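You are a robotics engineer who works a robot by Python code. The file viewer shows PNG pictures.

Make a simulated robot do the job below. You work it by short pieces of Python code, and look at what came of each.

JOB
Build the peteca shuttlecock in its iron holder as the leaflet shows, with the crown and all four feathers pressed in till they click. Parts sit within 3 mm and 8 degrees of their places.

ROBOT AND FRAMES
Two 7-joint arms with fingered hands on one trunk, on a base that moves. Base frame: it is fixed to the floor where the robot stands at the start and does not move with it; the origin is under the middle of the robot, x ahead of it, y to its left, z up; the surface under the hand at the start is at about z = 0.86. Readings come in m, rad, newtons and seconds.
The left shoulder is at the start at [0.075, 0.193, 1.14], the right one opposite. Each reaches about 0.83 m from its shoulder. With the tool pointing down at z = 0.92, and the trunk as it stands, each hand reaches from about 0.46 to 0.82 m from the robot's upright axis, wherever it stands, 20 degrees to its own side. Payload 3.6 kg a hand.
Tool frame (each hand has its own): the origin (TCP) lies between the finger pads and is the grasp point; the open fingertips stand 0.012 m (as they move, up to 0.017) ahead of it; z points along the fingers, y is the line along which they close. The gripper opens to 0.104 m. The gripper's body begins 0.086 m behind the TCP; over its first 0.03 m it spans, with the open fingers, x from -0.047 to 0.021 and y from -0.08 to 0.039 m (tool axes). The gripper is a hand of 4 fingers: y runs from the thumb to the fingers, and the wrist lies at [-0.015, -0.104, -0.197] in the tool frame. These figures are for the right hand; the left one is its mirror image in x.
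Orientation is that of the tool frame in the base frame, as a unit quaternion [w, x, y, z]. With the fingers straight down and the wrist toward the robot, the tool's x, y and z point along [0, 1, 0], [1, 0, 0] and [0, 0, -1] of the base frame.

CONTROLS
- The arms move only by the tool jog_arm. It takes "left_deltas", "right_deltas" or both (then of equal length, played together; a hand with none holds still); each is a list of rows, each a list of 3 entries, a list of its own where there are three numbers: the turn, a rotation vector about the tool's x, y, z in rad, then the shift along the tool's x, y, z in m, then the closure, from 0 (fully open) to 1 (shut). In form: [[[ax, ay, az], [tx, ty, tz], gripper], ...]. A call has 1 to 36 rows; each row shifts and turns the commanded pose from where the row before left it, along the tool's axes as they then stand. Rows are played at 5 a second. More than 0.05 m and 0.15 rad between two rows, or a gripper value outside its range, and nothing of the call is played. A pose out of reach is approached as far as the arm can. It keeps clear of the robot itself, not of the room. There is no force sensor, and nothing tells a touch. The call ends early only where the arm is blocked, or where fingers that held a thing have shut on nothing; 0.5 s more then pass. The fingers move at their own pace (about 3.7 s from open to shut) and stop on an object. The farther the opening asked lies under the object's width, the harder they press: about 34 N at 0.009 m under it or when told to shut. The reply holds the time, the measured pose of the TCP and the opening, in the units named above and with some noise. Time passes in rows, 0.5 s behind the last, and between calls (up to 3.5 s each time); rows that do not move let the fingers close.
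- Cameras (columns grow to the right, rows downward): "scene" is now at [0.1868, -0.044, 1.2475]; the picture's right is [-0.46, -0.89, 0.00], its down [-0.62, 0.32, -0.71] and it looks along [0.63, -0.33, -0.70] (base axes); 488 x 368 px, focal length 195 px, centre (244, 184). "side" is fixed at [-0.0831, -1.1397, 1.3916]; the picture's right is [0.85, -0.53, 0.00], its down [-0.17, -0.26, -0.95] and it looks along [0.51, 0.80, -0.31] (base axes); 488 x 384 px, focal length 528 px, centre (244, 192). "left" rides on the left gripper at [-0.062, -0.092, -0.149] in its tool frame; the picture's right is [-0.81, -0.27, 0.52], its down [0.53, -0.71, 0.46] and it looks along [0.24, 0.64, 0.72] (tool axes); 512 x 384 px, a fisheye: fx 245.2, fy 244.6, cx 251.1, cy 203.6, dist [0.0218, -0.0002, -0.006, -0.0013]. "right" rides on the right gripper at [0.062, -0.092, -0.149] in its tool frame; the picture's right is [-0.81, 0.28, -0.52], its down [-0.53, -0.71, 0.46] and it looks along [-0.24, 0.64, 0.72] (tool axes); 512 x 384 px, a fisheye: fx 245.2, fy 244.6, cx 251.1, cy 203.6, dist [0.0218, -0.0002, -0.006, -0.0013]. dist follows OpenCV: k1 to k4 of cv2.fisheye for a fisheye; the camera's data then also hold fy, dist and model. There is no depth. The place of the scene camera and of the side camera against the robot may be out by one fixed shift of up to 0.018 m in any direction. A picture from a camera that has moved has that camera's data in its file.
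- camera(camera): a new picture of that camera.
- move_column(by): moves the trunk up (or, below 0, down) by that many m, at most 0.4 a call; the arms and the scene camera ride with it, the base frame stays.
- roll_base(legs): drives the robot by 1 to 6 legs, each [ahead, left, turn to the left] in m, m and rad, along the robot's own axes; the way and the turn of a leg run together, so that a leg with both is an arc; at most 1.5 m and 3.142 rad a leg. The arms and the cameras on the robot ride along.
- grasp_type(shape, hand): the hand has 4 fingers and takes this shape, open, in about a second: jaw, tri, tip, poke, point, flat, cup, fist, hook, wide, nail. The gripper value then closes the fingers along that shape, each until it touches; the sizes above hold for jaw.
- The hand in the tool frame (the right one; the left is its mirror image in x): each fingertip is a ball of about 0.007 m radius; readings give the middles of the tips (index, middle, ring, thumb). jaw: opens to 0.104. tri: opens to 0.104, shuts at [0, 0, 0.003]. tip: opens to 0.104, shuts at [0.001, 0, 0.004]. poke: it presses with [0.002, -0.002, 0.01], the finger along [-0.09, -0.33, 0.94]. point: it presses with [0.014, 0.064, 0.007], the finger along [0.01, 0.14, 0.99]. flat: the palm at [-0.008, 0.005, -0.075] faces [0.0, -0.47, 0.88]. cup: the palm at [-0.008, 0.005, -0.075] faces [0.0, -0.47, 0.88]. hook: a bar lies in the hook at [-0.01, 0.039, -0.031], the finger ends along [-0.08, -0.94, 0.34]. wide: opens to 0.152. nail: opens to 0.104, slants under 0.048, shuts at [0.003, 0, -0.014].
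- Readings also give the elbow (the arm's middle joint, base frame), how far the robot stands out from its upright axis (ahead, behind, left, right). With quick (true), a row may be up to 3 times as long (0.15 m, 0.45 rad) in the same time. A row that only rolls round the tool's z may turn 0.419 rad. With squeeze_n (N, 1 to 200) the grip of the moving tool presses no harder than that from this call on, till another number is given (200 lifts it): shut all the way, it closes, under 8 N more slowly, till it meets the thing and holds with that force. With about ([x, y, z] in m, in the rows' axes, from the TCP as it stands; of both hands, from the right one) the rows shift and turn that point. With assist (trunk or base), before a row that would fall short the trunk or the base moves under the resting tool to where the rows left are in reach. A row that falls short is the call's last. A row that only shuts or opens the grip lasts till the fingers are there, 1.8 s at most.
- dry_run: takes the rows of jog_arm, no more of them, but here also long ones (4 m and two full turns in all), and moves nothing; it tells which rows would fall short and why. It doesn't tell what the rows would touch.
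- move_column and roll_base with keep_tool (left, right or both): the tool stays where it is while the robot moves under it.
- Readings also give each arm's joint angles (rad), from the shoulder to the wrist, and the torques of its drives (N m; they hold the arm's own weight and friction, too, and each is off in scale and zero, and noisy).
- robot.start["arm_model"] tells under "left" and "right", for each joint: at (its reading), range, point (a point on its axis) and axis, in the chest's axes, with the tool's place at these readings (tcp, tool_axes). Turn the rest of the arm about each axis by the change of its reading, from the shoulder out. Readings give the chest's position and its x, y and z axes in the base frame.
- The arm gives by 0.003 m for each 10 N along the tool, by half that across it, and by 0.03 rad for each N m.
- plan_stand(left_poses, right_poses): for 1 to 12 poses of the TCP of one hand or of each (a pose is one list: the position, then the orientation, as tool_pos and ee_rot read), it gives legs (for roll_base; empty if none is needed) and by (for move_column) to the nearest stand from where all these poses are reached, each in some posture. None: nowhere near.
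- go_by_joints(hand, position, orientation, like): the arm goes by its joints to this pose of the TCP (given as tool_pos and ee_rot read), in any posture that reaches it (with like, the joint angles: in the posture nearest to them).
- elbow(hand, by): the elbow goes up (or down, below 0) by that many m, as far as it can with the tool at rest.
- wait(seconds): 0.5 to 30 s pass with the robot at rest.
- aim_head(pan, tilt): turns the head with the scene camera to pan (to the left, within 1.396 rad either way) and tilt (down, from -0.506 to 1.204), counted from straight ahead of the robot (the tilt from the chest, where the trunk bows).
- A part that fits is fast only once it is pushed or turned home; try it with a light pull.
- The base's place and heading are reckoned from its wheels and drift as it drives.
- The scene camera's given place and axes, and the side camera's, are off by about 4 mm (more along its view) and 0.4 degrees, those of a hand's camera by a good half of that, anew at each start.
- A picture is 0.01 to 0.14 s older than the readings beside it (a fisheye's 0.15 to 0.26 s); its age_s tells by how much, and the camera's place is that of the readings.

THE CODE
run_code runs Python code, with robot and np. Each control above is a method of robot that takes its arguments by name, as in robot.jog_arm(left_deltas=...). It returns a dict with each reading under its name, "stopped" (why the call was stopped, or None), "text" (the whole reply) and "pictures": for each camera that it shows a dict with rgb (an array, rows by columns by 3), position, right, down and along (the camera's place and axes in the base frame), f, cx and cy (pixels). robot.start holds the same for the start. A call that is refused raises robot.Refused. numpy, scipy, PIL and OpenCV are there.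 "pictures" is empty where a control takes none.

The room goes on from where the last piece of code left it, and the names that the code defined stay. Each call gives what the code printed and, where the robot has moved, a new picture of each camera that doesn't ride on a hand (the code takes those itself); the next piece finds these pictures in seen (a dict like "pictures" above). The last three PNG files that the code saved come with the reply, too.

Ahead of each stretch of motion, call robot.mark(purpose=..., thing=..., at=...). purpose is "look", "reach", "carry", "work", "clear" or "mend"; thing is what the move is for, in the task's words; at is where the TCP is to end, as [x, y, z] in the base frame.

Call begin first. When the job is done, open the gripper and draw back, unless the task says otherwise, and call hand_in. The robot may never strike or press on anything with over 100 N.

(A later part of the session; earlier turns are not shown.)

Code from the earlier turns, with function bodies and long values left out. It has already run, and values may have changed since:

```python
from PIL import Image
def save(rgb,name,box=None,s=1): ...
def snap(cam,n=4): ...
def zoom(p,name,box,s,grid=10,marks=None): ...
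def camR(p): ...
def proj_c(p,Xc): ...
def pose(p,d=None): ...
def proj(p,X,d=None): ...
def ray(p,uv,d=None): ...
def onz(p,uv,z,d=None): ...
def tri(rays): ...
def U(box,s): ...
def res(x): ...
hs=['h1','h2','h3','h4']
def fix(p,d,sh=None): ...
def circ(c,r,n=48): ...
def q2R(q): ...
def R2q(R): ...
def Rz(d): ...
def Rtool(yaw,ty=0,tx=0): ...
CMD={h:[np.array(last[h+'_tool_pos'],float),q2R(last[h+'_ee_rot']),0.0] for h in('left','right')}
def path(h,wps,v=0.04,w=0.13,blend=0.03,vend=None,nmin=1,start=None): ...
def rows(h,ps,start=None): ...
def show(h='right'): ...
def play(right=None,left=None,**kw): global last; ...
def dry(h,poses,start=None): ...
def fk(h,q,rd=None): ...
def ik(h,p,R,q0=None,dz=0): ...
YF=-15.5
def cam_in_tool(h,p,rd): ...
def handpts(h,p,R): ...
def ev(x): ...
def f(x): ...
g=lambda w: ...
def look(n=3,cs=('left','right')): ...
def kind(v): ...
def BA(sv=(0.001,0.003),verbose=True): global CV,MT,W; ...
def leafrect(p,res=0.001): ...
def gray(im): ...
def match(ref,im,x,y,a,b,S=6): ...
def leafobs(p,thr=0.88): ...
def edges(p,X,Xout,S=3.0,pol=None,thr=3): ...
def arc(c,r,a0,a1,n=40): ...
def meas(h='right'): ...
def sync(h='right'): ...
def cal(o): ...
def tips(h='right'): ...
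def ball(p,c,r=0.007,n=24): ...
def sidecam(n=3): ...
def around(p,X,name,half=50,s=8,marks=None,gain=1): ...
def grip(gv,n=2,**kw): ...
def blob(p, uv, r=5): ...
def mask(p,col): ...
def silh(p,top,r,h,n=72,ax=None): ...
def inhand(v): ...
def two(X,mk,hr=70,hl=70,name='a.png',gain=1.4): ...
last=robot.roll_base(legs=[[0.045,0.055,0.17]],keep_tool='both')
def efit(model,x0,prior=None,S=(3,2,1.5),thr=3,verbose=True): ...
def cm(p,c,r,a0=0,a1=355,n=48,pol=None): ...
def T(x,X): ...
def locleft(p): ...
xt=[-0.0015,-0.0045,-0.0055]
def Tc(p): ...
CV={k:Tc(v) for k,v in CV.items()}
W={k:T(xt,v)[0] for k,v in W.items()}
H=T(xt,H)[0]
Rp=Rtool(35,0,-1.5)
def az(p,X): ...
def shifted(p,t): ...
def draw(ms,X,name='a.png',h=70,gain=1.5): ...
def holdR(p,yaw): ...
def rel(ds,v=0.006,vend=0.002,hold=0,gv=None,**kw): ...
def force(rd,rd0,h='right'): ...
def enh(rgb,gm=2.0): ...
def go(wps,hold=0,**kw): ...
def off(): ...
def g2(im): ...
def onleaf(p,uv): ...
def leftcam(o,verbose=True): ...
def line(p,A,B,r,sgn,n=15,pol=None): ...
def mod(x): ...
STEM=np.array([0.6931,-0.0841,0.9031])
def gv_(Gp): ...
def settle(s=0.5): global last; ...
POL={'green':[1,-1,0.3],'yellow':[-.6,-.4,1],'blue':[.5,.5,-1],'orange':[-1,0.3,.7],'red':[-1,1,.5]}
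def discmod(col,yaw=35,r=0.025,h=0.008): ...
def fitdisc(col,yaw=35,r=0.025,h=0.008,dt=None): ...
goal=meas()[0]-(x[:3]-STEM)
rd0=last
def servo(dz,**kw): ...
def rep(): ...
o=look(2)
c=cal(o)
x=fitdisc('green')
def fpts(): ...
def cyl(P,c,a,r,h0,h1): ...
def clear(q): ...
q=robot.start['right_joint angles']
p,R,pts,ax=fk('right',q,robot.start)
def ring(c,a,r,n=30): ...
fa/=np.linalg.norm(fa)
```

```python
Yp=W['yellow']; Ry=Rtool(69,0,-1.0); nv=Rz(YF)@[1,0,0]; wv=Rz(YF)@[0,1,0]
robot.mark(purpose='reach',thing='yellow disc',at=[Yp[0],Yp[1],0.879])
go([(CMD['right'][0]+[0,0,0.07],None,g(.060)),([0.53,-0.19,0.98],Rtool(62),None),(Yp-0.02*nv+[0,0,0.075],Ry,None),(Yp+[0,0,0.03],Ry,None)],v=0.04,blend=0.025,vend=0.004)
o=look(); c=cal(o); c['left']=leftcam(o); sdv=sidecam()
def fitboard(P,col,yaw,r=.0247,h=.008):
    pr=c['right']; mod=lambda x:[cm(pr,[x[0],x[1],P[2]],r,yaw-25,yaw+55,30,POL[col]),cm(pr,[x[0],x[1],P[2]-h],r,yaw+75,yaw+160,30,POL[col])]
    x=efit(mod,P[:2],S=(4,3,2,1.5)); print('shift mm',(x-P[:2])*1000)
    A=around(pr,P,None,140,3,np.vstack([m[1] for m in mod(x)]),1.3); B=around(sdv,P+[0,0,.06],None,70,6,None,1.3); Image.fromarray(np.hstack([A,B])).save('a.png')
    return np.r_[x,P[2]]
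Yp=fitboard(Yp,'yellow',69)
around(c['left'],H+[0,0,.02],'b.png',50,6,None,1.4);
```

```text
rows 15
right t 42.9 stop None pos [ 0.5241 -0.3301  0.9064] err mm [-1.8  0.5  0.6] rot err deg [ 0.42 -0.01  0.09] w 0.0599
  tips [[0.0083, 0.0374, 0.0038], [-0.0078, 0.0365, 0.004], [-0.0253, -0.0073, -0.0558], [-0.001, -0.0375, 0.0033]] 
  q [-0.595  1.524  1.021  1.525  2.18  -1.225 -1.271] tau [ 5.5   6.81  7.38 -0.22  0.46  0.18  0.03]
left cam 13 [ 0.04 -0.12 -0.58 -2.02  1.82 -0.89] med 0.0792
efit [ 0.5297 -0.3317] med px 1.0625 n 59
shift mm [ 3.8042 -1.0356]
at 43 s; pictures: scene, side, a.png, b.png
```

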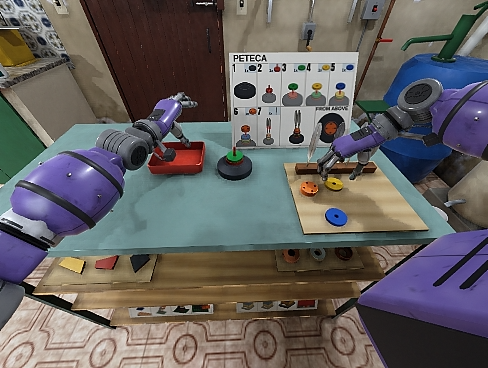

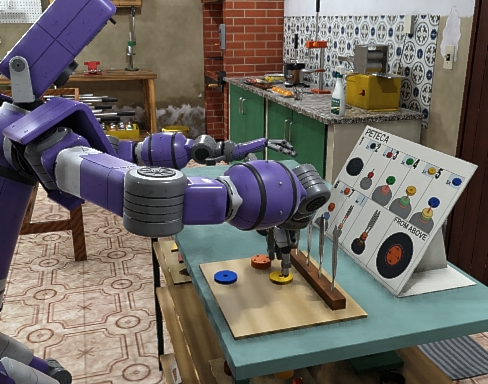

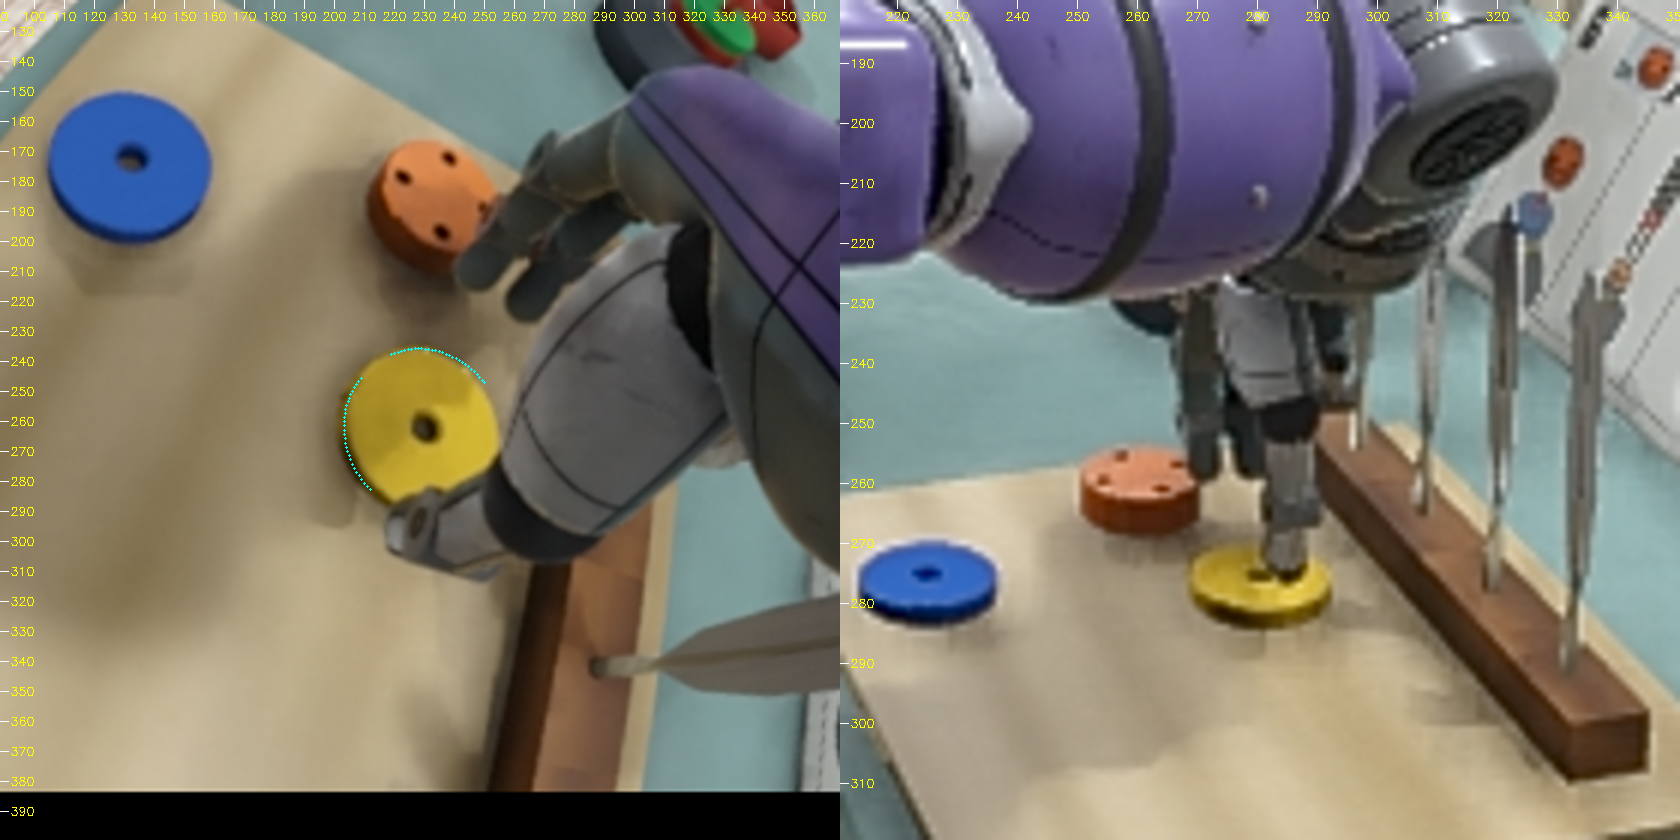

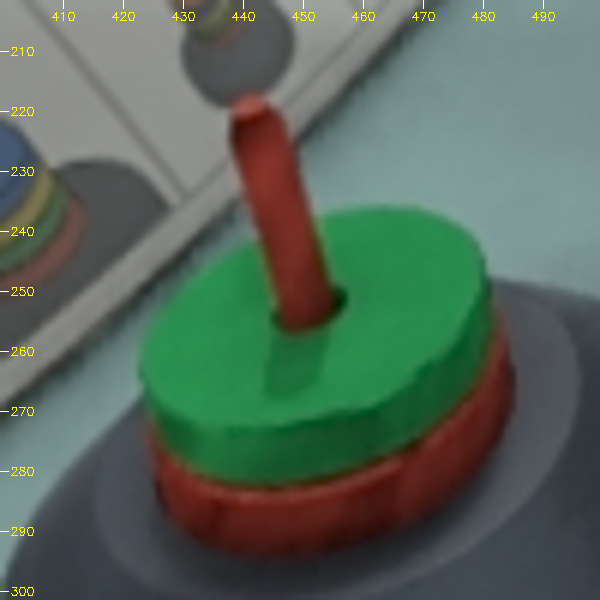

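```python
uv=blob(c['right'],(230.5,262),7); Yp=onz(c['right'],uv,W['yellow'][2]); print(uv,(Yp-W['yellow'])*1000)
def pickdisc(P):
    global o,c,sdv
    rd1=last; e=P-meas()[0]; p=CMD['right'][0]+[e[0],e[1],0.8765-meas()[0][2]]
    go([(p+[0,0,.012],None,g(.058)),(p,None,g(.058))],v=0.01,vend=0.002,blend=0.004); Fz=force(last,rd1); print(Fz)
    if meas()[0][2]>0.8812 or Fz[2]<1.5: print('check contact')
    else:
        grip(g(.038),2,squeeze_n=5); print(force(last,rd1))
    o=look(2); c=cal(o); sdv=sidecam(); gv_(P)
pickdisc(Yp)
```

```text
(np.float64(230.33395399532233), np.float64(262.1680782942392)) [ 1.1651 -1.6034  0.    ]
rows 6
right t 44.6 stop None pos [ 0.5269 -0.3313  0.88  ] err mm [-2.   1.5  4.1] rot err deg [0.77 0.04 0.09] w 0.0587
  tips [[0.0089, 0.0358, 0.0043], [-0.0079, 0.0364, 0.0038], [-0.0253, -0.0073, -0.0558], [0.0003, -0.0386, 0.0031]] 
  q [-0.632  1.557  0.951  1.487  2.229 -1.145 -1.346] tau [ 4.29  4.7   4.92 -0.39 -0.3   0.11 -0.08]
[0.5431 1.7111 4.8393]
right t 46.7 stop None pos [ 0.5274 -0.3328  0.8786] err mm [-1.5 -0.   2.7] rot err deg [ 0.75 -0.07  0.32] w 0.044
  tips [[0.0087, 0.0256, 0.0037], [-0.009, 0.0238, 0.0031], [-0.0252, -0.0065, -0.0623], [0.0014, -0.0349, 0.0024]] 
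  q [-0.632  1.559  0.951  1.485  2.229 -1.145 -1.344] tau [ 4.04  5.72  5.01 -0.08  0.27  0.29 -0.18]
[-0.8204 -1.3881  5.9433]
at 47 s; pictures: scene, side, a.png
```

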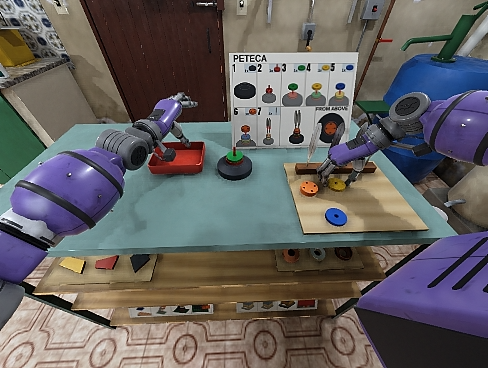

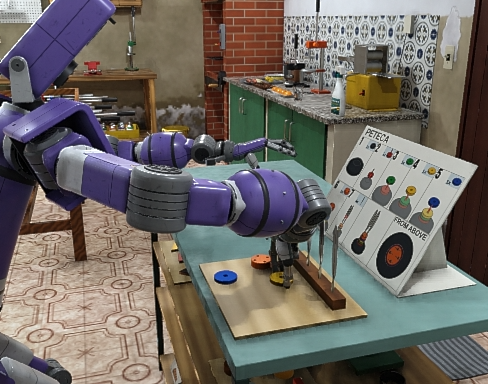

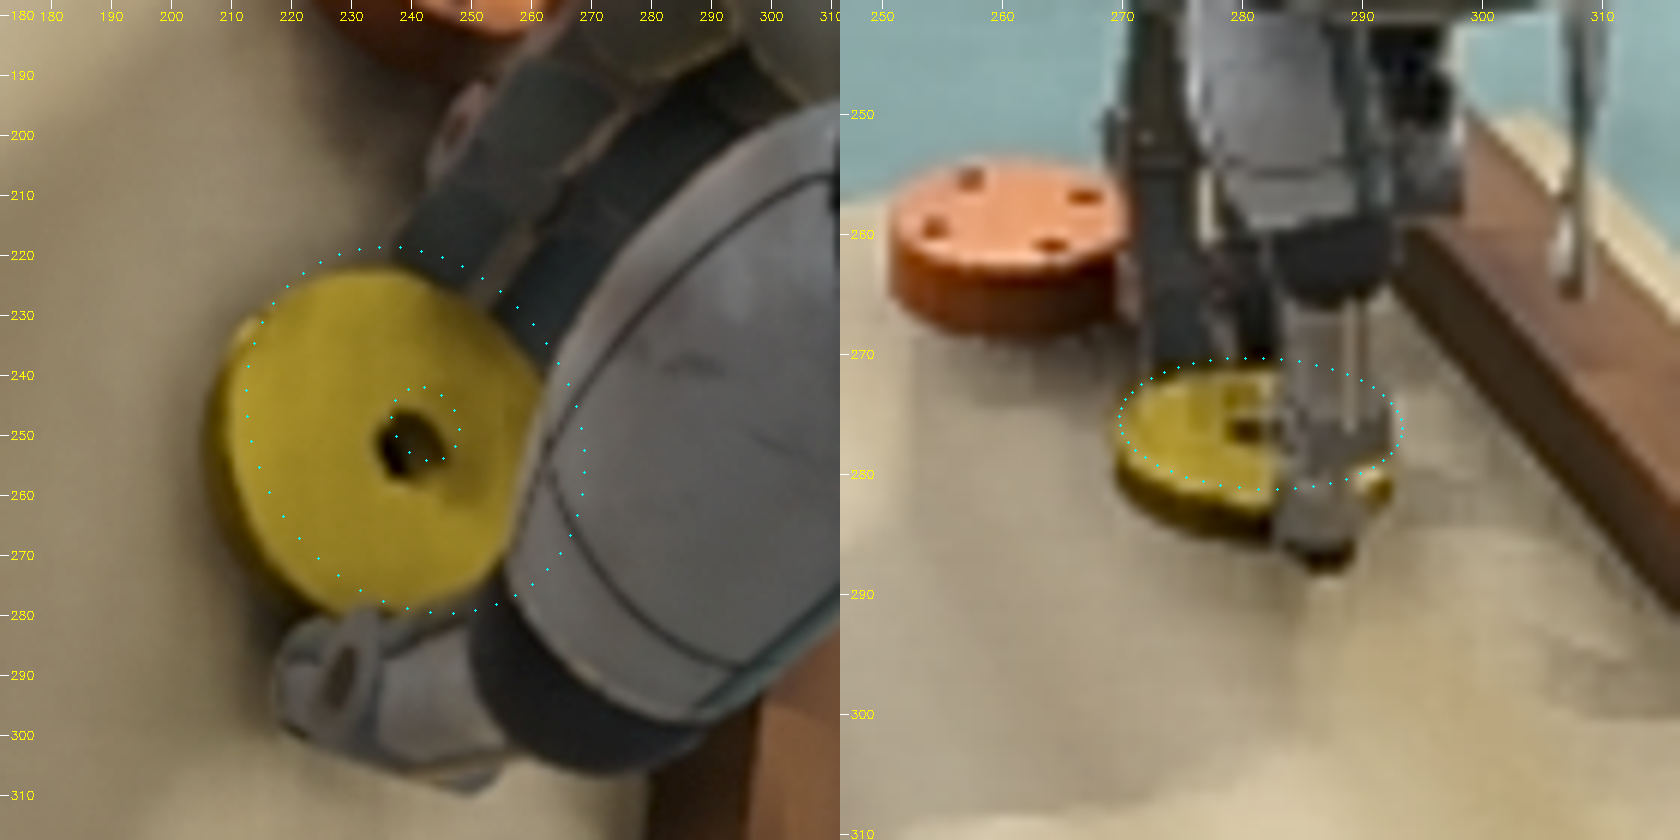

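```python
robot.mark(purpose='carry',thing='yellow disc',at=(STEM+[0,0,0.021]).tolist())
rel([(-2,0.5,25)],v=0.008,vend=0.006)
o=look(2); c=cal(o); sdv=sidecam(); gv_(inhand([0,-.003,.004]))
```

```text
right t 48.0 stop None pos [ 0.5257 -0.3325  0.9014] err mm [-1.2 -0.2  0.5] rot err deg [ 0.28 -0.1   0.32] w 0.0408
  tips [[0.0096, 0.0259, 0.0049], [-0.0085, 0.0234, 0.0037], [-0.0245, -0.0045, -0.0646], [0.0001, -0.0338, 0.0034]] 
  q [-0.583  1.531  0.986  1.506  2.194 -1.21  -1.297] tau [ 5.89  6.65  7.26 -0.11  0.46  0.06  0.08]
at 48 s; pictures: scene, side, a.png
```

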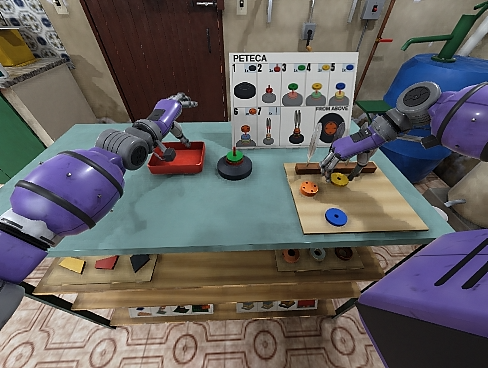

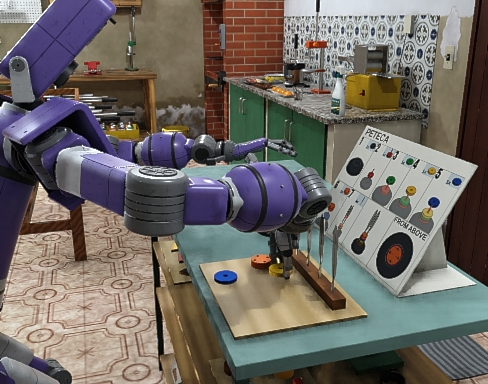

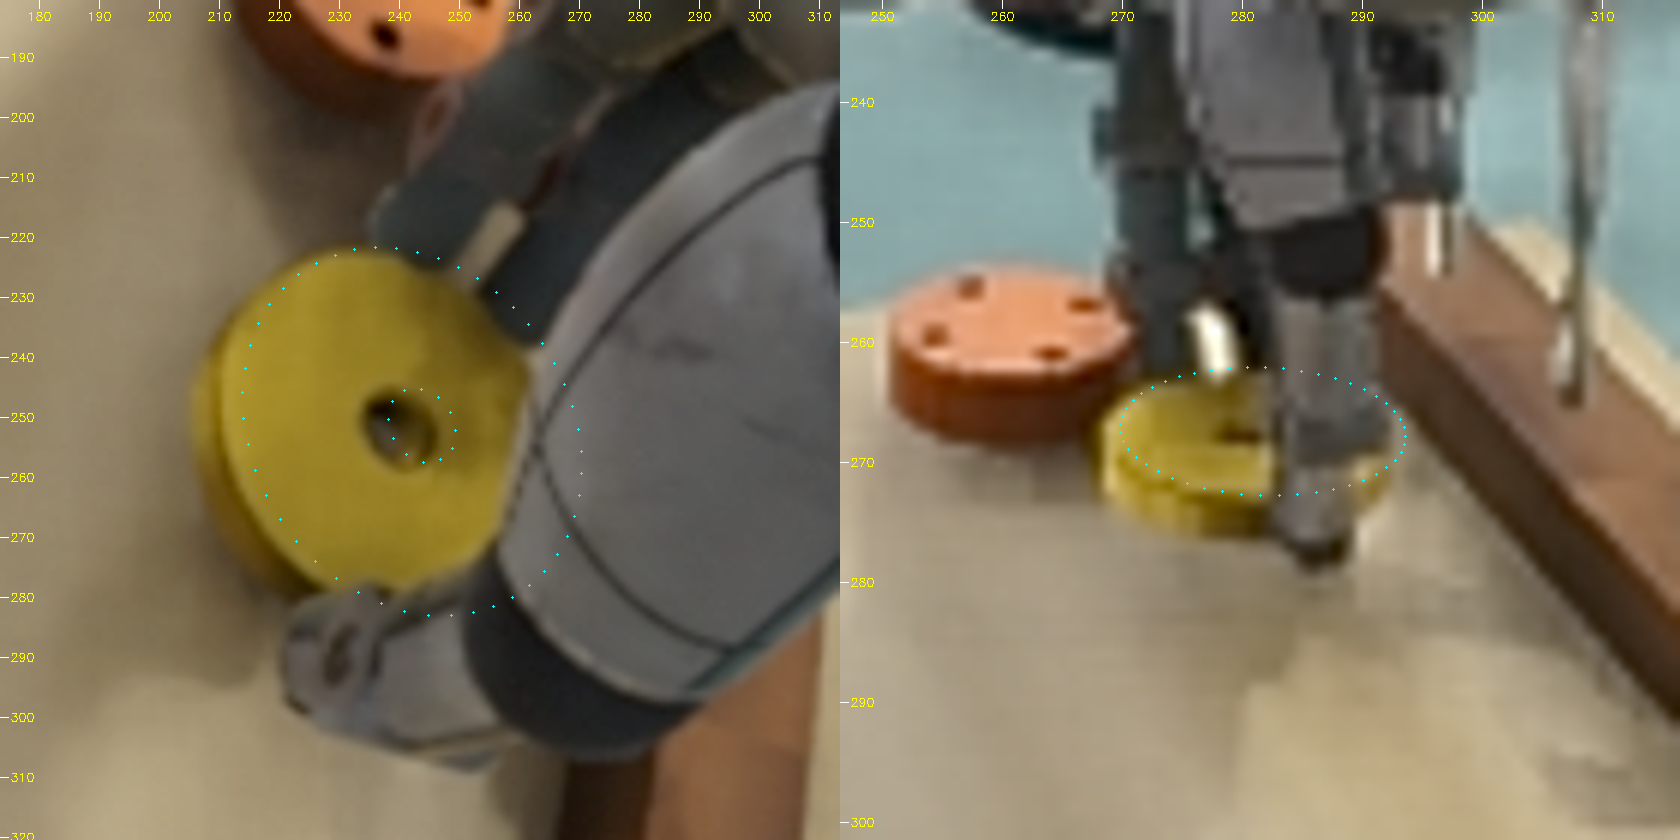

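```python
dt_=np.array([0.0015,-0.003,0.004])
tg=STEM+[-.0007,-.0015,0.040+0.008+0.007]-Rp@dt_
p0=CMD['right'][0]
go([(p0-0.02*nv+0.02*wv+[0,0,0.04],None,None),([0.535,-0.19,0.972],Rtool(58,0,-1.2),None),(tg+[0,0,0.018],Rp,None),(tg,Rp,None)],v=0.035,blend=0.025,vend=0.003); settle(); show()
o=look(); c=cal(o); c['left']=leftcam(o); x=fitdisc('yellow')
```

```text
rows 15
right t 51.3 stop None pos [ 0.6942 -0.0878  0.9622] err mm [-1.4 -2.6  0. ] rot err deg [ 0.27 -0.14  0.18] w 0.0405
  tips [[0.0096, 0.0259, 0.0049], [-0.0085, 0.0234, 0.0037], [-0.0245, -0.0045, -0.0646], [0.0004, -0.0334, 0.0025]] 
  q [-0.721  2.194  1.141  1.55   1.669 -0.75   0.145] tau [11.19  2.71  7.46 -1.48 -0.21  0.59  0.07]
right t 51.8 stop None pos [ 0.6941 -0.0879  0.9624] err mm [-1.5 -2.7  0.2] rot err deg [ 0.11 -0.18  0.18] w 0.0405
  tips [[0.0096, 0.0259, 0.0049], [-0.0085, 0.0234, 0.0037], [-0.0245, -0.0045, -0.0646], [0.0004, -0.0334, 0.0025]] 
  q [-0.721  2.192  1.141  1.55   1.669 -0.75   0.145] tau [11.47  2.23  7.44 -1.62 -0.12  0.5   0.03]
left cam 8 [-0.18 -0.32 -0.57 -1.58  2.15 -0.18] med 0.0504
efit [ 0.69   -0.0861  0.9576  0.0001  0.0001  0.0007 -0.0135 -0.0234 -0.0003] med px 0.105 n 190
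offset from stem mm [-3.13 -2.05 54.45] tilt [-0.8 -1.3] in tool [ 3.8 -2.5  4.8]
at 52 s; pictures: scene, side, a.png
```

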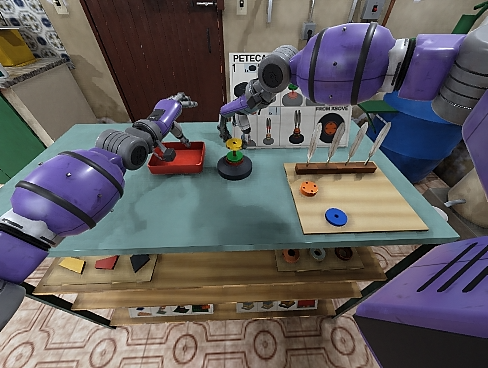

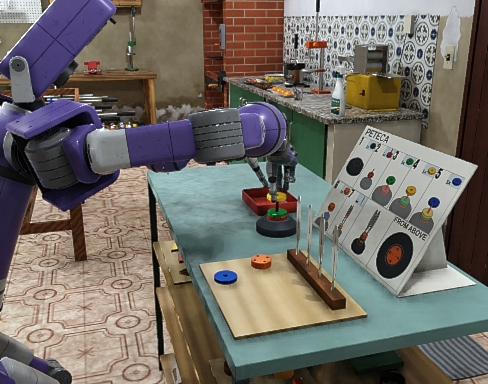

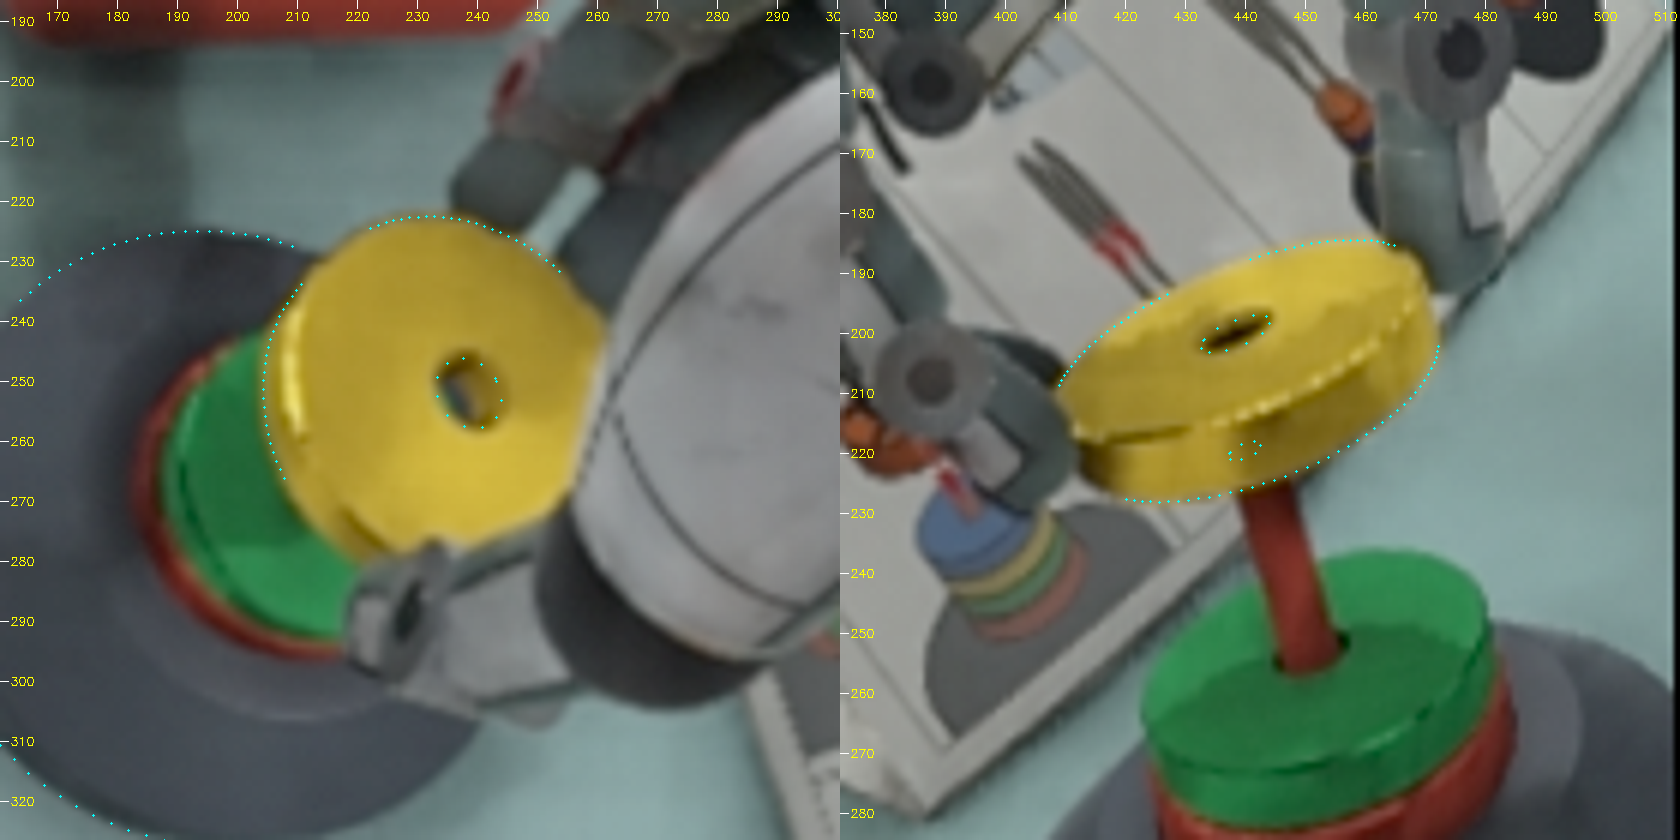

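```python
STEM[:2]=[0.6927,-0.0845]
goal=meas()[0]-(x[:3]-STEM); rd0=last
servo(-4,v=0.003); rep()
servo(-11,v=0.004); rep()
o=look(2); c=cal(o); c['left']=leftcam(o); dt_=np.array([.0038,-.0025,.0048]); x=fitdisc('yellow')
```

```text
right t 52.9 stop None pos [ 0.698  -0.084   0.9563] err mm [-0.4 -0.5 -1.9] rot err deg [ 0.32 -0.29  0.18] w 0.0405
  tips [[0.0096, 0.0259, 0.0049], [-0.0085, 0.0234, 0.0037], [-0.0245, -0.0045, -0.0646], [0.0004, -0.0334, 0.0025]] 
  q [-0.735  2.206  1.14   1.532  1.672 -0.738  0.14 ] tau [11.68  2.48  7.36 -1.49 -0.18  0.53  0.06]
rel to goal mm [ 1.2  2.3 48.4] F [-0.3 -0.1  0. ]
right t 54.4 stop None pos [ 0.6978 -0.0857  0.9471] err mm [ 0.6  0.1 -0.1] rot err deg [ 0.21 -0.24  0.18] w 0.0415
  tips [[0.0089, 0.0268, 0.0035], [-0.0091, 0.0238, 0.0039], [-0.0245, -0.0045, -0.0646], [0.0007, -0.034, 0.0027]] 
  q [-0.75   2.201  1.129  1.536  1.662 -0.714  0.141] tau [11.07  2.16  7.15 -1.31 -0.16  0.57 -0.03]
rel to goal mm [ 1.   0.6 39.2] F [-0.7 -0.4  1. ]
left cam 10 [-0.52  0.04 -0.75 -1.36  3.23 -1.  ] med 0.0688
efit [ 0.6928 -0.0861  0.9422  0.0005  0.0013 -0.     -0.044  -0.0523 -0.0005] med px 0.1075 n 189
offset from stem mm [ 0.11 -1.56 39.05] tilt [-2.5 -3. ] in tool [ 2.6 -4.4  4.8]
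at 54 s; pictures: scene, side, a.png
```

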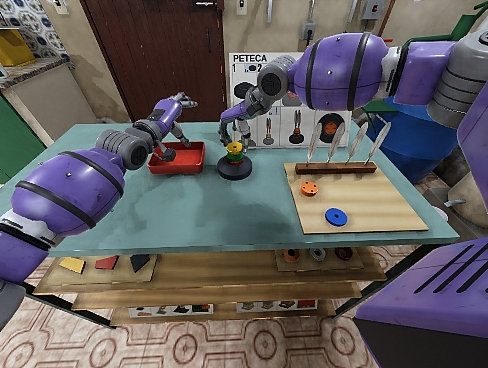

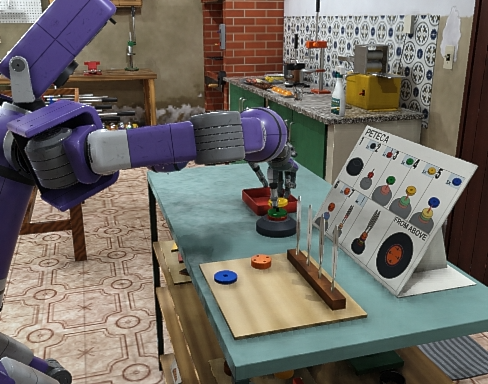

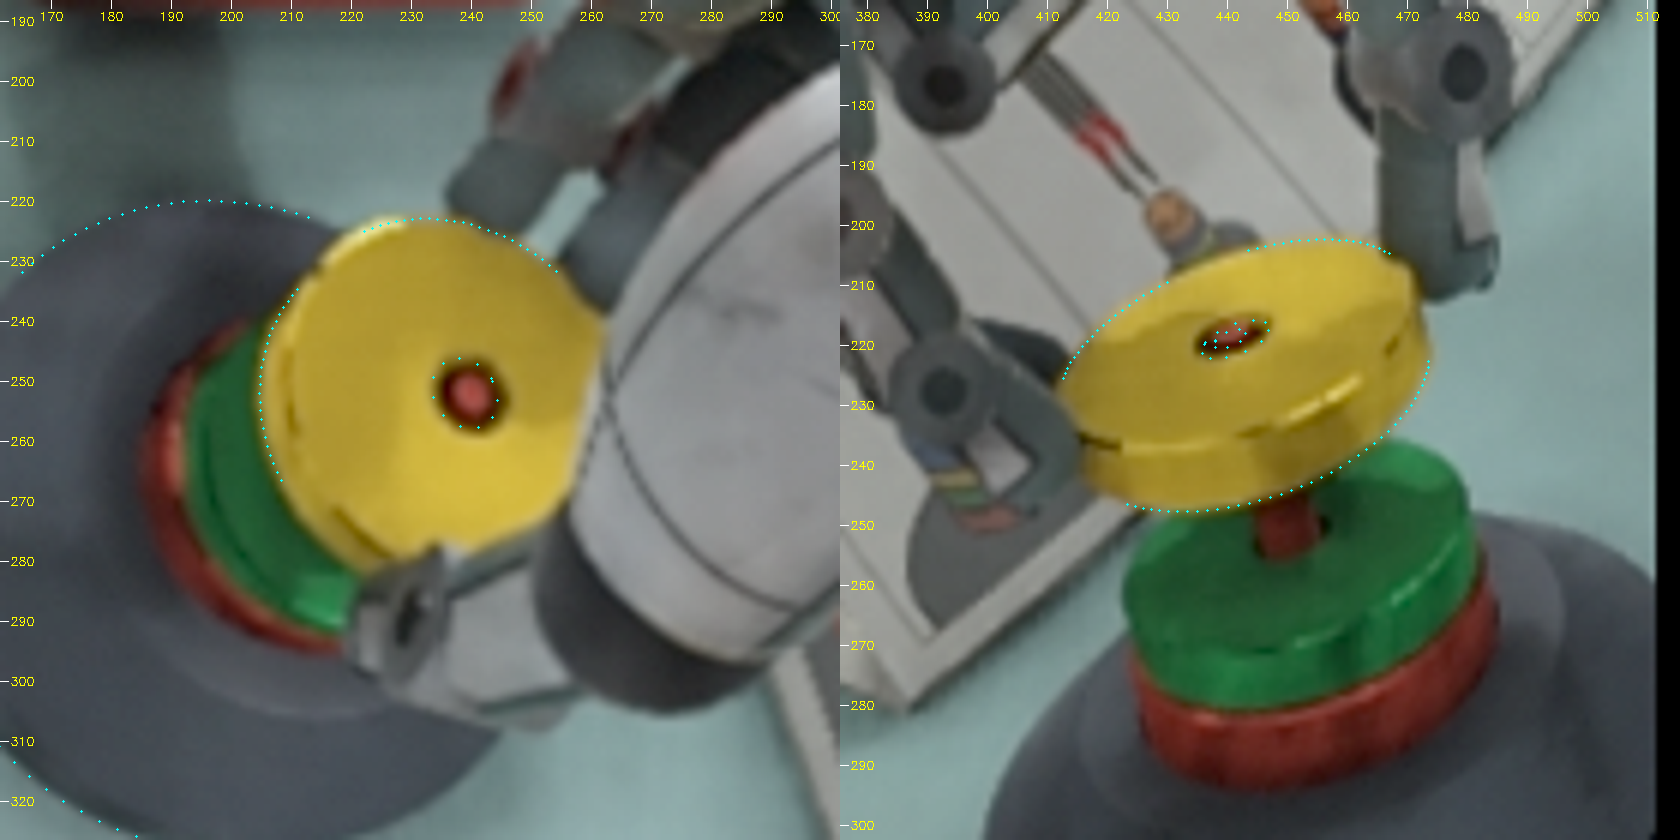

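```python
rel([(-0.2,0.6,-22.5)],v=0.008); rep()
o=look(2); c=cal(o); c['left']=leftcam(o); x=fitdisc('yellow'); Image.open('a.png').save('c.png')
if x[2]-STEM[2]<0.0195:
    robot.mark(purpose='clear',thing='yellow disc',at=(H+[0,0,0.09]).tolist())
    grip(g(0.064),1)
    Bp=W['blue']
    robot.mark(purpose='reach',thing='blue disc',at=[Bp[0],Bp[1],0.879])
    go([(CMD['right'][0]+[0,0,0.06],None,g(.064)),([0.54,-0.17,0.975],None,g(.060)),(Bp+[0,0,0.065],Rtool(35,0,-1.2),None),(Bp+[0,0,0.03],None,None)],v=0.04,blend=0.025,vend=0.003)
    o=look(); c=cal(o); c['left']=leftcam(o); sdv=sidecam()
    A=around(c['right'],Bp,None,140,3,np.vstack([circ(Bp,.025)]+[W[k] for k in hs]),1.3)
    B=around(c['left'],H+[0,0,.02],None,60,7,np.vstack([circ(STEM+[0,0,.016],.0247)]),1.5)
    Image.fromarray(np.hstack([A,B])).save('a.png')
```

```text
right t 55.7 stop None pos [ 0.6978 -0.0864  0.9246] err mm [ 0.8 -1.2 -0.1] rot err deg [ 0.21 -0.24  0.18] w 0.0416
  tips [[0.0089, 0.0268, 0.0035], [-0.0079, 0.0243, 0.005], [-0.0245, -0.0045, -0.0646], [0.0007, -0.034, 0.0027]] 
  q [-0.785  2.21   1.108  1.529  1.641 -0.665  0.15 ] tau [10.39  2.22  6.37 -1.9  -0.21  0.3  -0.09]
rel to goal mm [ 1.  -0.1 16.7] F [-0.8  0.2  2.4]
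left cam 11 [-0.34 -0.3  -0.82 -2.58  2.34 -1.07] med 0.064
efit [ 0.6931 -0.0861  0.9229  0.0007 -0.0001  0.002  -0.0033 -0.0113 -0.0004] med px 0.105 n 186
offset from stem mm [ 0.37 -1.58 19.83] tilt [-0.2 -0.6] in tool [ 3.  -3.7  1.6]
at 56 s; pictures: scene, side, a.png, c.png
```

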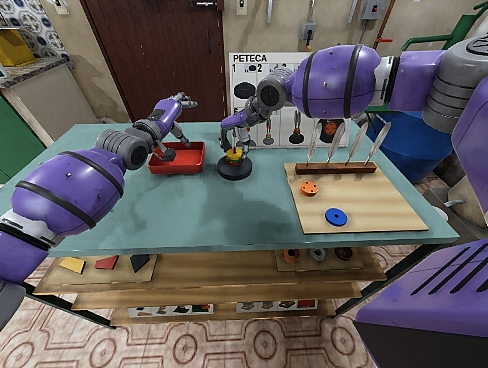

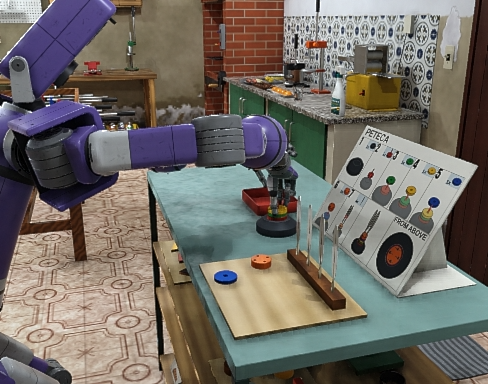

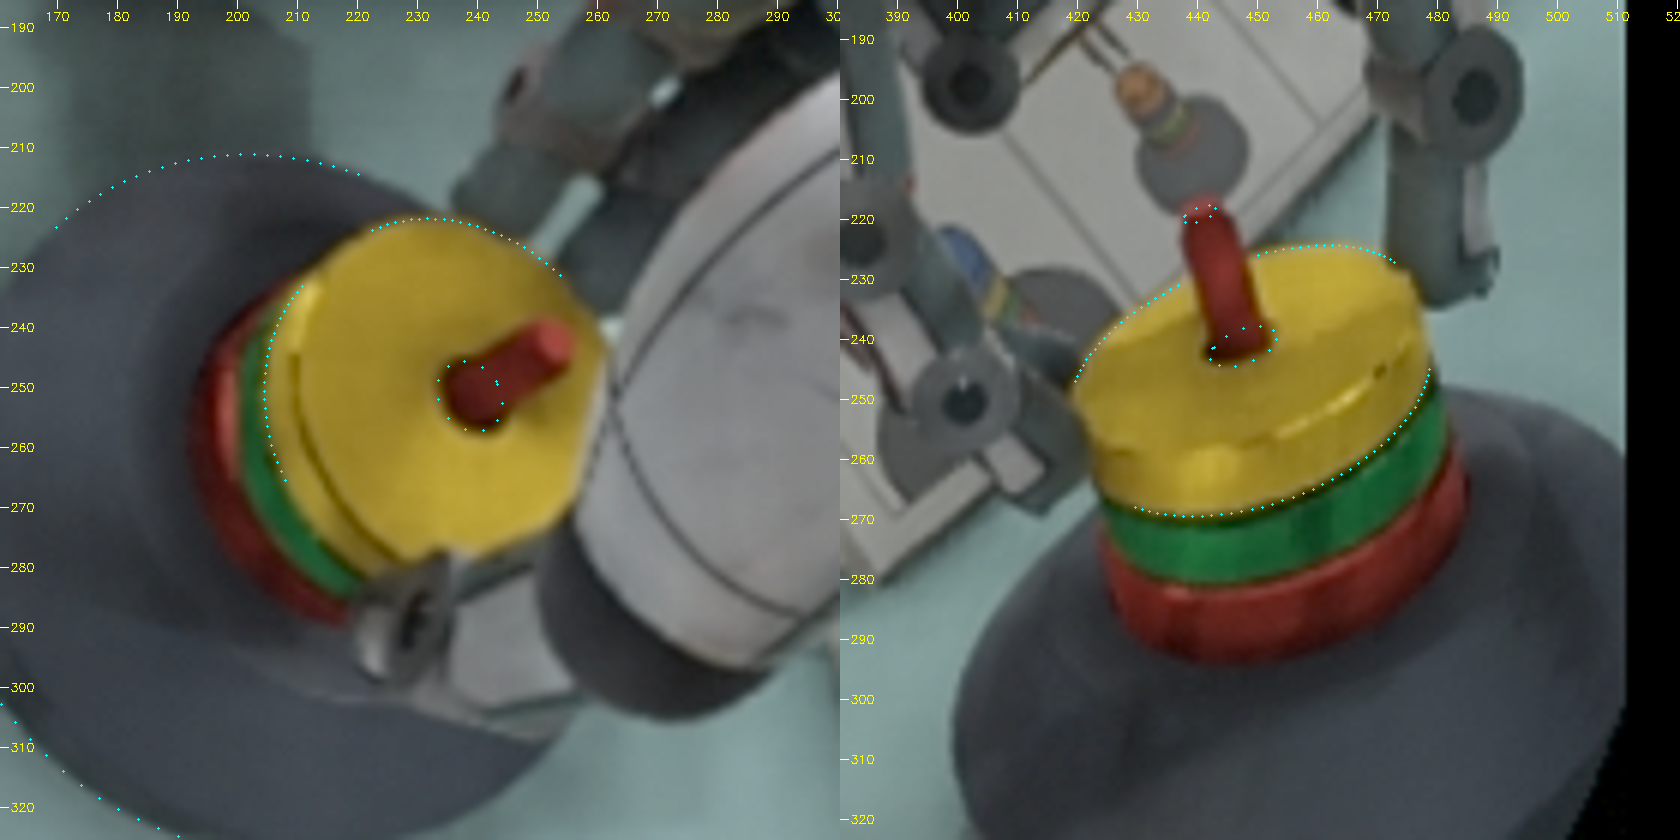

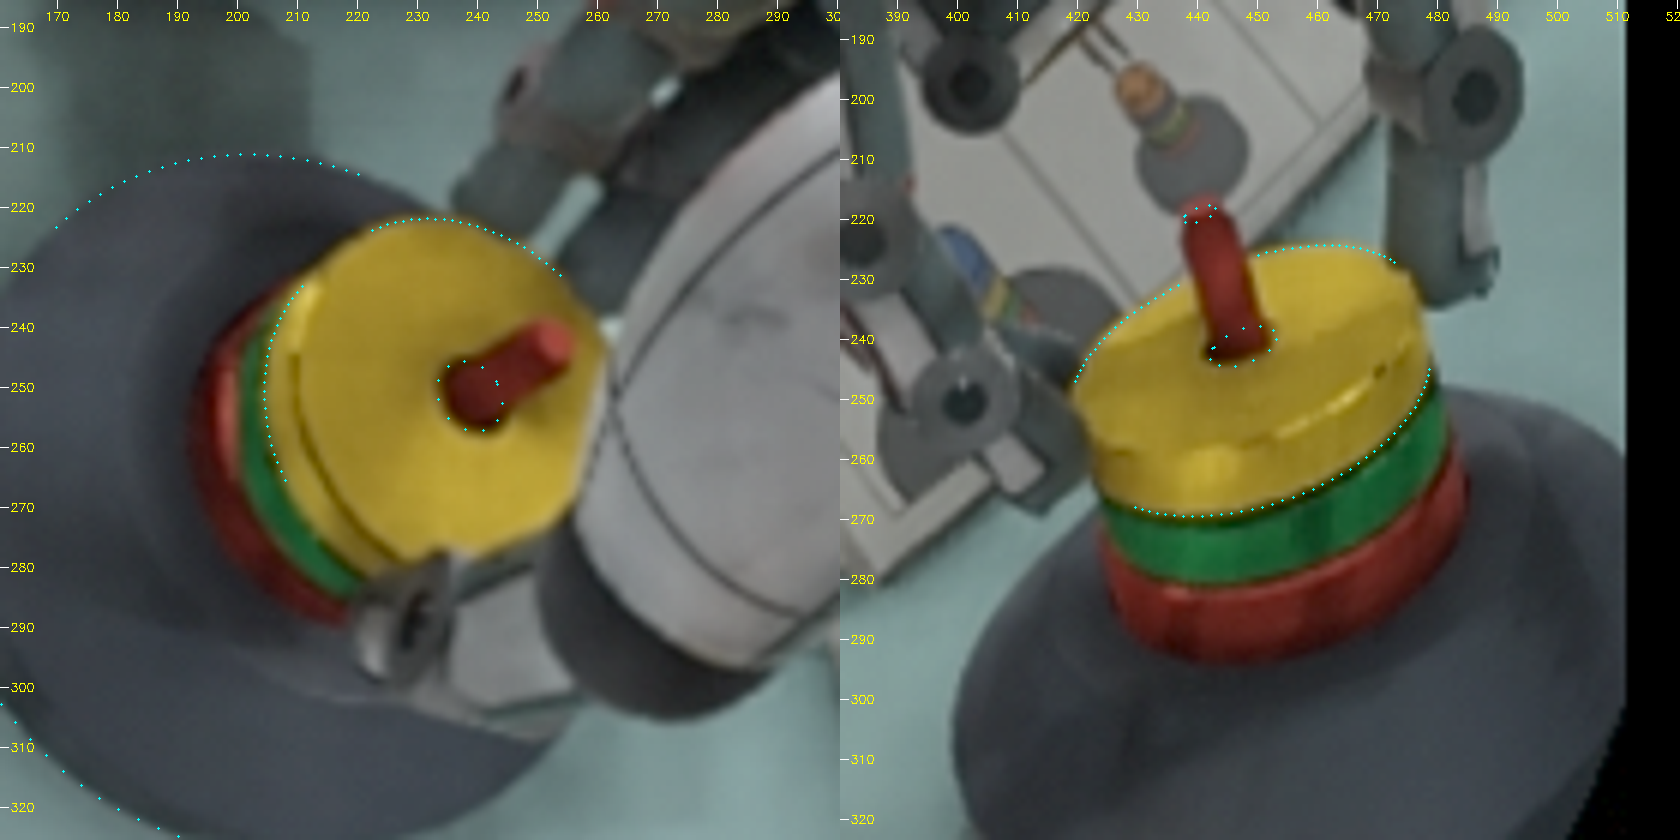

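```python
robot.mark(purpose='clear',thing='yellow disc',at=(H+[0,0,0.09]).tolist())
grip(g(0.064),1)
Bp=W['blue']
robot.mark(purpose='reach',thing='blue disc',at=[Bp[0],Bp[1],0.879])
go([(CMD['right'][0]+[0,0,0.06],None,g(.064)),([0.54,-0.17,0.975],None,g(.060)),(Bp+[0,0,0.065],Rtool(35,0,-1.2),None),(Bp+[0,0,0.03],None,None)],v=0.04,blend=0.025,vend=0.003); settle()
o=look(); c=cal(o); c['left']=leftcam(o); sdv=sidecam()
A=around(c['right'],Bp,None,140,3,np.vstack([circ(Bp,.025)]+[W[k] for k in hs]),1.3)
B=around(c['left'],H+[0,0,.02],None,60,7,np.vstack([circ(STEM+[0,0,.016],.0247),circ(STEM+[0,0,.04],.0022,8)]),1.5)
Image.fromarray(np.hstack([A,B])).save('a.png')
```

```text
right t 57.0 stop None pos [ 0.6975 -0.0858  0.9238] err mm [ 0.5 -0.6 -0.9] rot err deg [ 0.16 -0.34  0.02] w 0.0648
  tips [[0.0088, 0.0393, 0.0032], [-0.0076, 0.0388, 0.0036], [-0.0253, -0.007, -0.0572], [0.0007, -0.0403, 0.0032]] 
  q [-0.787  2.21   1.108  1.531  1.639 -0.663  0.152] tau [11.74  2.03  7.34 -1.51 -0.12  0.52  0.03]
rows 15
right t 60.3 stop None pos [ 0.4287 -0.2672  0.9076] err mm [ 1.3 -1.2  2.1] rot err deg [ 0.07 -0.19  0.28] w 0.0616
  tips [[0.0081, 0.0377, 0.0038], [-0.0074, 0.0373, 0.0037], [-0.0246, -0.0074, -0.0557], [0.0001, -0.0389, 0.0027]] 
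  q [-0.543  1.004  1.127  2.297  1.531 -1.091 -0.272] tau [1.39 5.44 6.37 0.91 0.03 0.54 0.  ]
left cam 13 [ 0.17  0.23 -0.56 -0.88  1.83 -1.47] med 0.0688
at 61 s; pictures: scene, side, a.png
```

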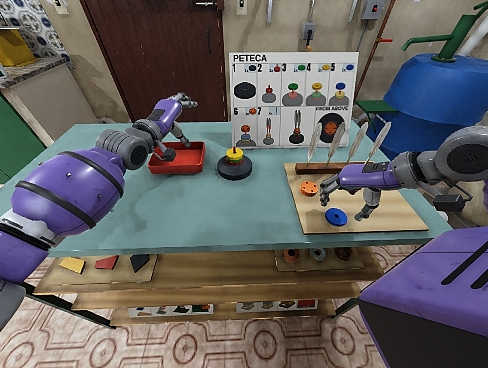

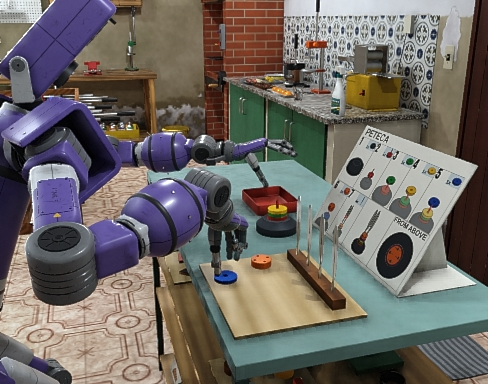

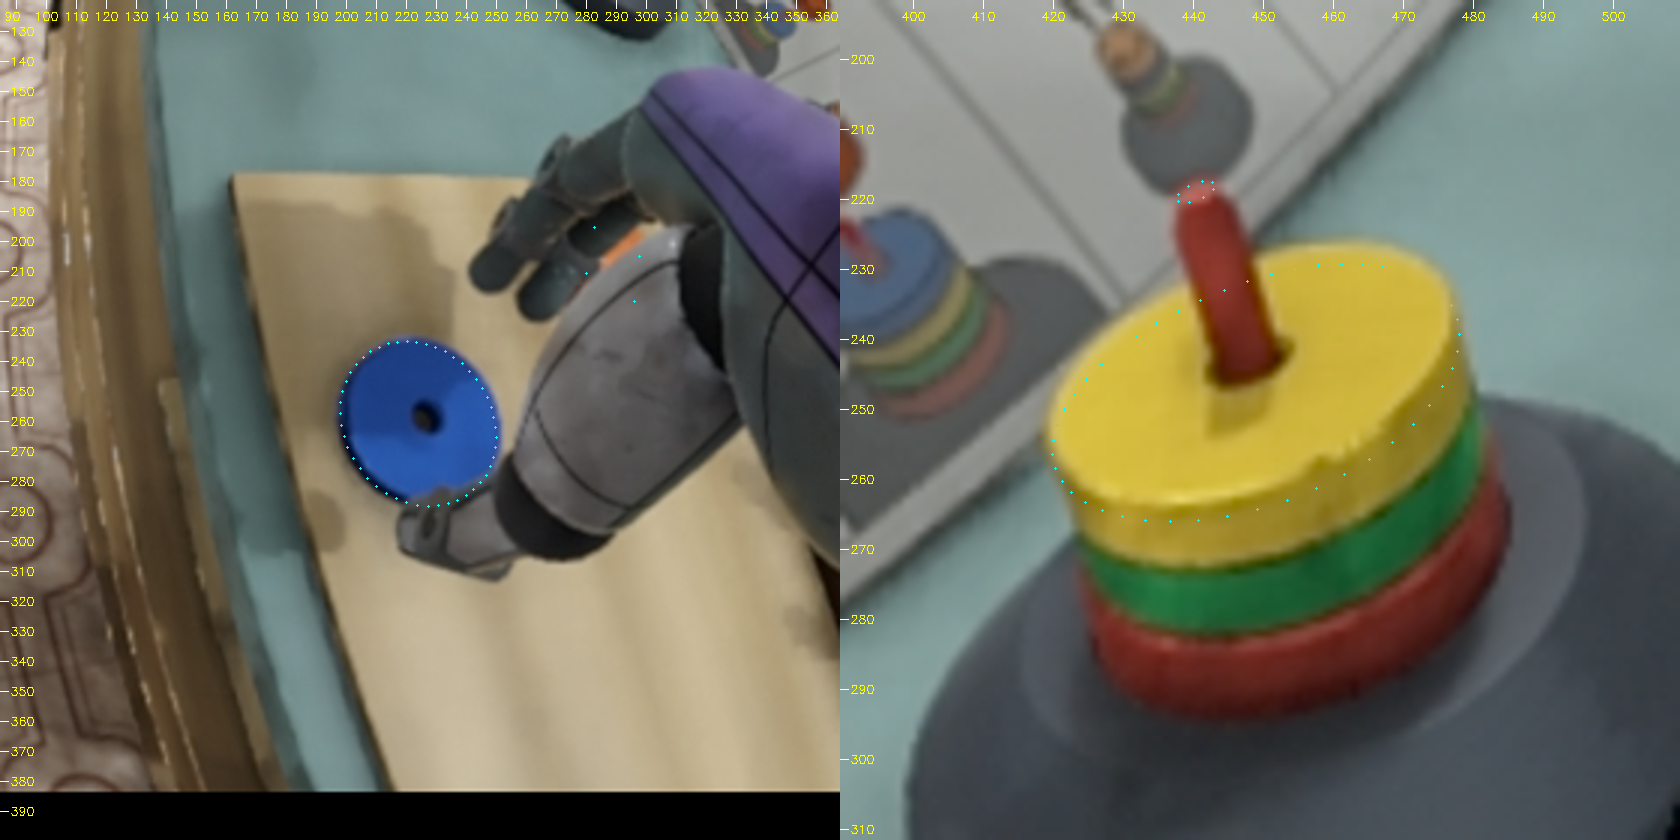

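```python
uv=blob(c['right'],(226.5,258.5),7); Bp=onz(c['right'],uv,W['blue'][2]); print(uv,(Bp-W['blue'])*1000); Bp=(Bp+W['blue'])/2
def pickdisc(P):
    rd1=last; e=P-meas()[0]; p=CMD['right'][0]+[e[0],e[1],0.8765-meas()[0][2]]
    go([(p+[0,0,.012],None,g(.058)),(p,None,g(.058))],v=0.01,vend=0.002,blend=0.004); Fz=force(last,rd1); print(Fz)
    if meas()[0][2]>0.8812 or Fz[2]<1.5: print('check contact'); return False
    p,R,_=CMD['right']; play(right=[(p+[0,0,.001],R,g(.054)),(p+[0,0,.001],R,g(.038)),(p+[0,0,.001],R,g(.038))],squeeze_n=5); print(force(last,rd1)); return last['right_grip_width']>0.042
if pickdisc(Bp):
    robot.mark(purpose='carry',thing='blue disc',at=(STEM+[0,0,0.031]).tolist())
    rel([(0,0,25)],v=0.008,vend=0.006)
o=look(2); c=cal(o); sdv=sidecam(); gv_(inhand([0,-.001,.004]))
```

```text
(np.float64(226.67236044862702), np.float64(258.4789222637617)) [2.1876 0.3259 0.    ]
rows 6
right t 62.5 stop None pos [ 0.4286 -0.2637  0.8794] err mm [1.2 0.9 5.1] rot err deg [ 0.58 -0.45  0.28] w 0.0579
  tips [[0.0078, 0.0355, 0.0039], [-0.0085, 0.0359, 0.0042], [-0.025, -0.0073, -0.0551], [0.0014, -0.0381, 0.0027]] 
  q [-0.548  1.005  1.028  2.283  1.466 -1.018 -0.279] tau [-0.42  4.93  2.99 -0.41 -0.58 -0.18 -0.2 ]
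[-3.1794 -0.2898 12.8507]
right t 63.8 stop None pos [ 0.4271 -0.2649  0.8789] err mm [-0.3 -0.3  3.6] rot err deg [ 0.58 -0.45  0.28] w 0.0478
  tips [[0.0082, 0.0289, 0.0041], [-0.0079, 0.0291, 0.0029], [-0.0247, -0.0058, -0.0632], [-0.0005, -0.0324, 0.003]] 
  q [-0.55   1.002  1.031  2.283  1.468 -1.021 -0.284] tau [ 0.17  5.35  4.27  0.86 -0.21  0.42 -0.01]
[-3.5625 -1.8436  8.9458]
right t 65.2 stop None pos [ 0.427  -0.2652  0.8999] err mm [-0.4 -0.6 -0.4] rot err deg [ 0.02 -0.29  0.28] w 0.0443
  tips [[0.0083, 0.0294, 0.0041], [-0.009, 0.0283, 0.004], [-0.0256, -0.0049, -0.0644], [0.0012, -0.0309, 0.003]] 
  q [-0.536  0.993  1.1    2.302  1.511 -1.079 -0.274] tau [1.77 6.49 6.34 1.1  0.14 0.45 0.08]
at 65 s; pictures: scene, side, a.png
```

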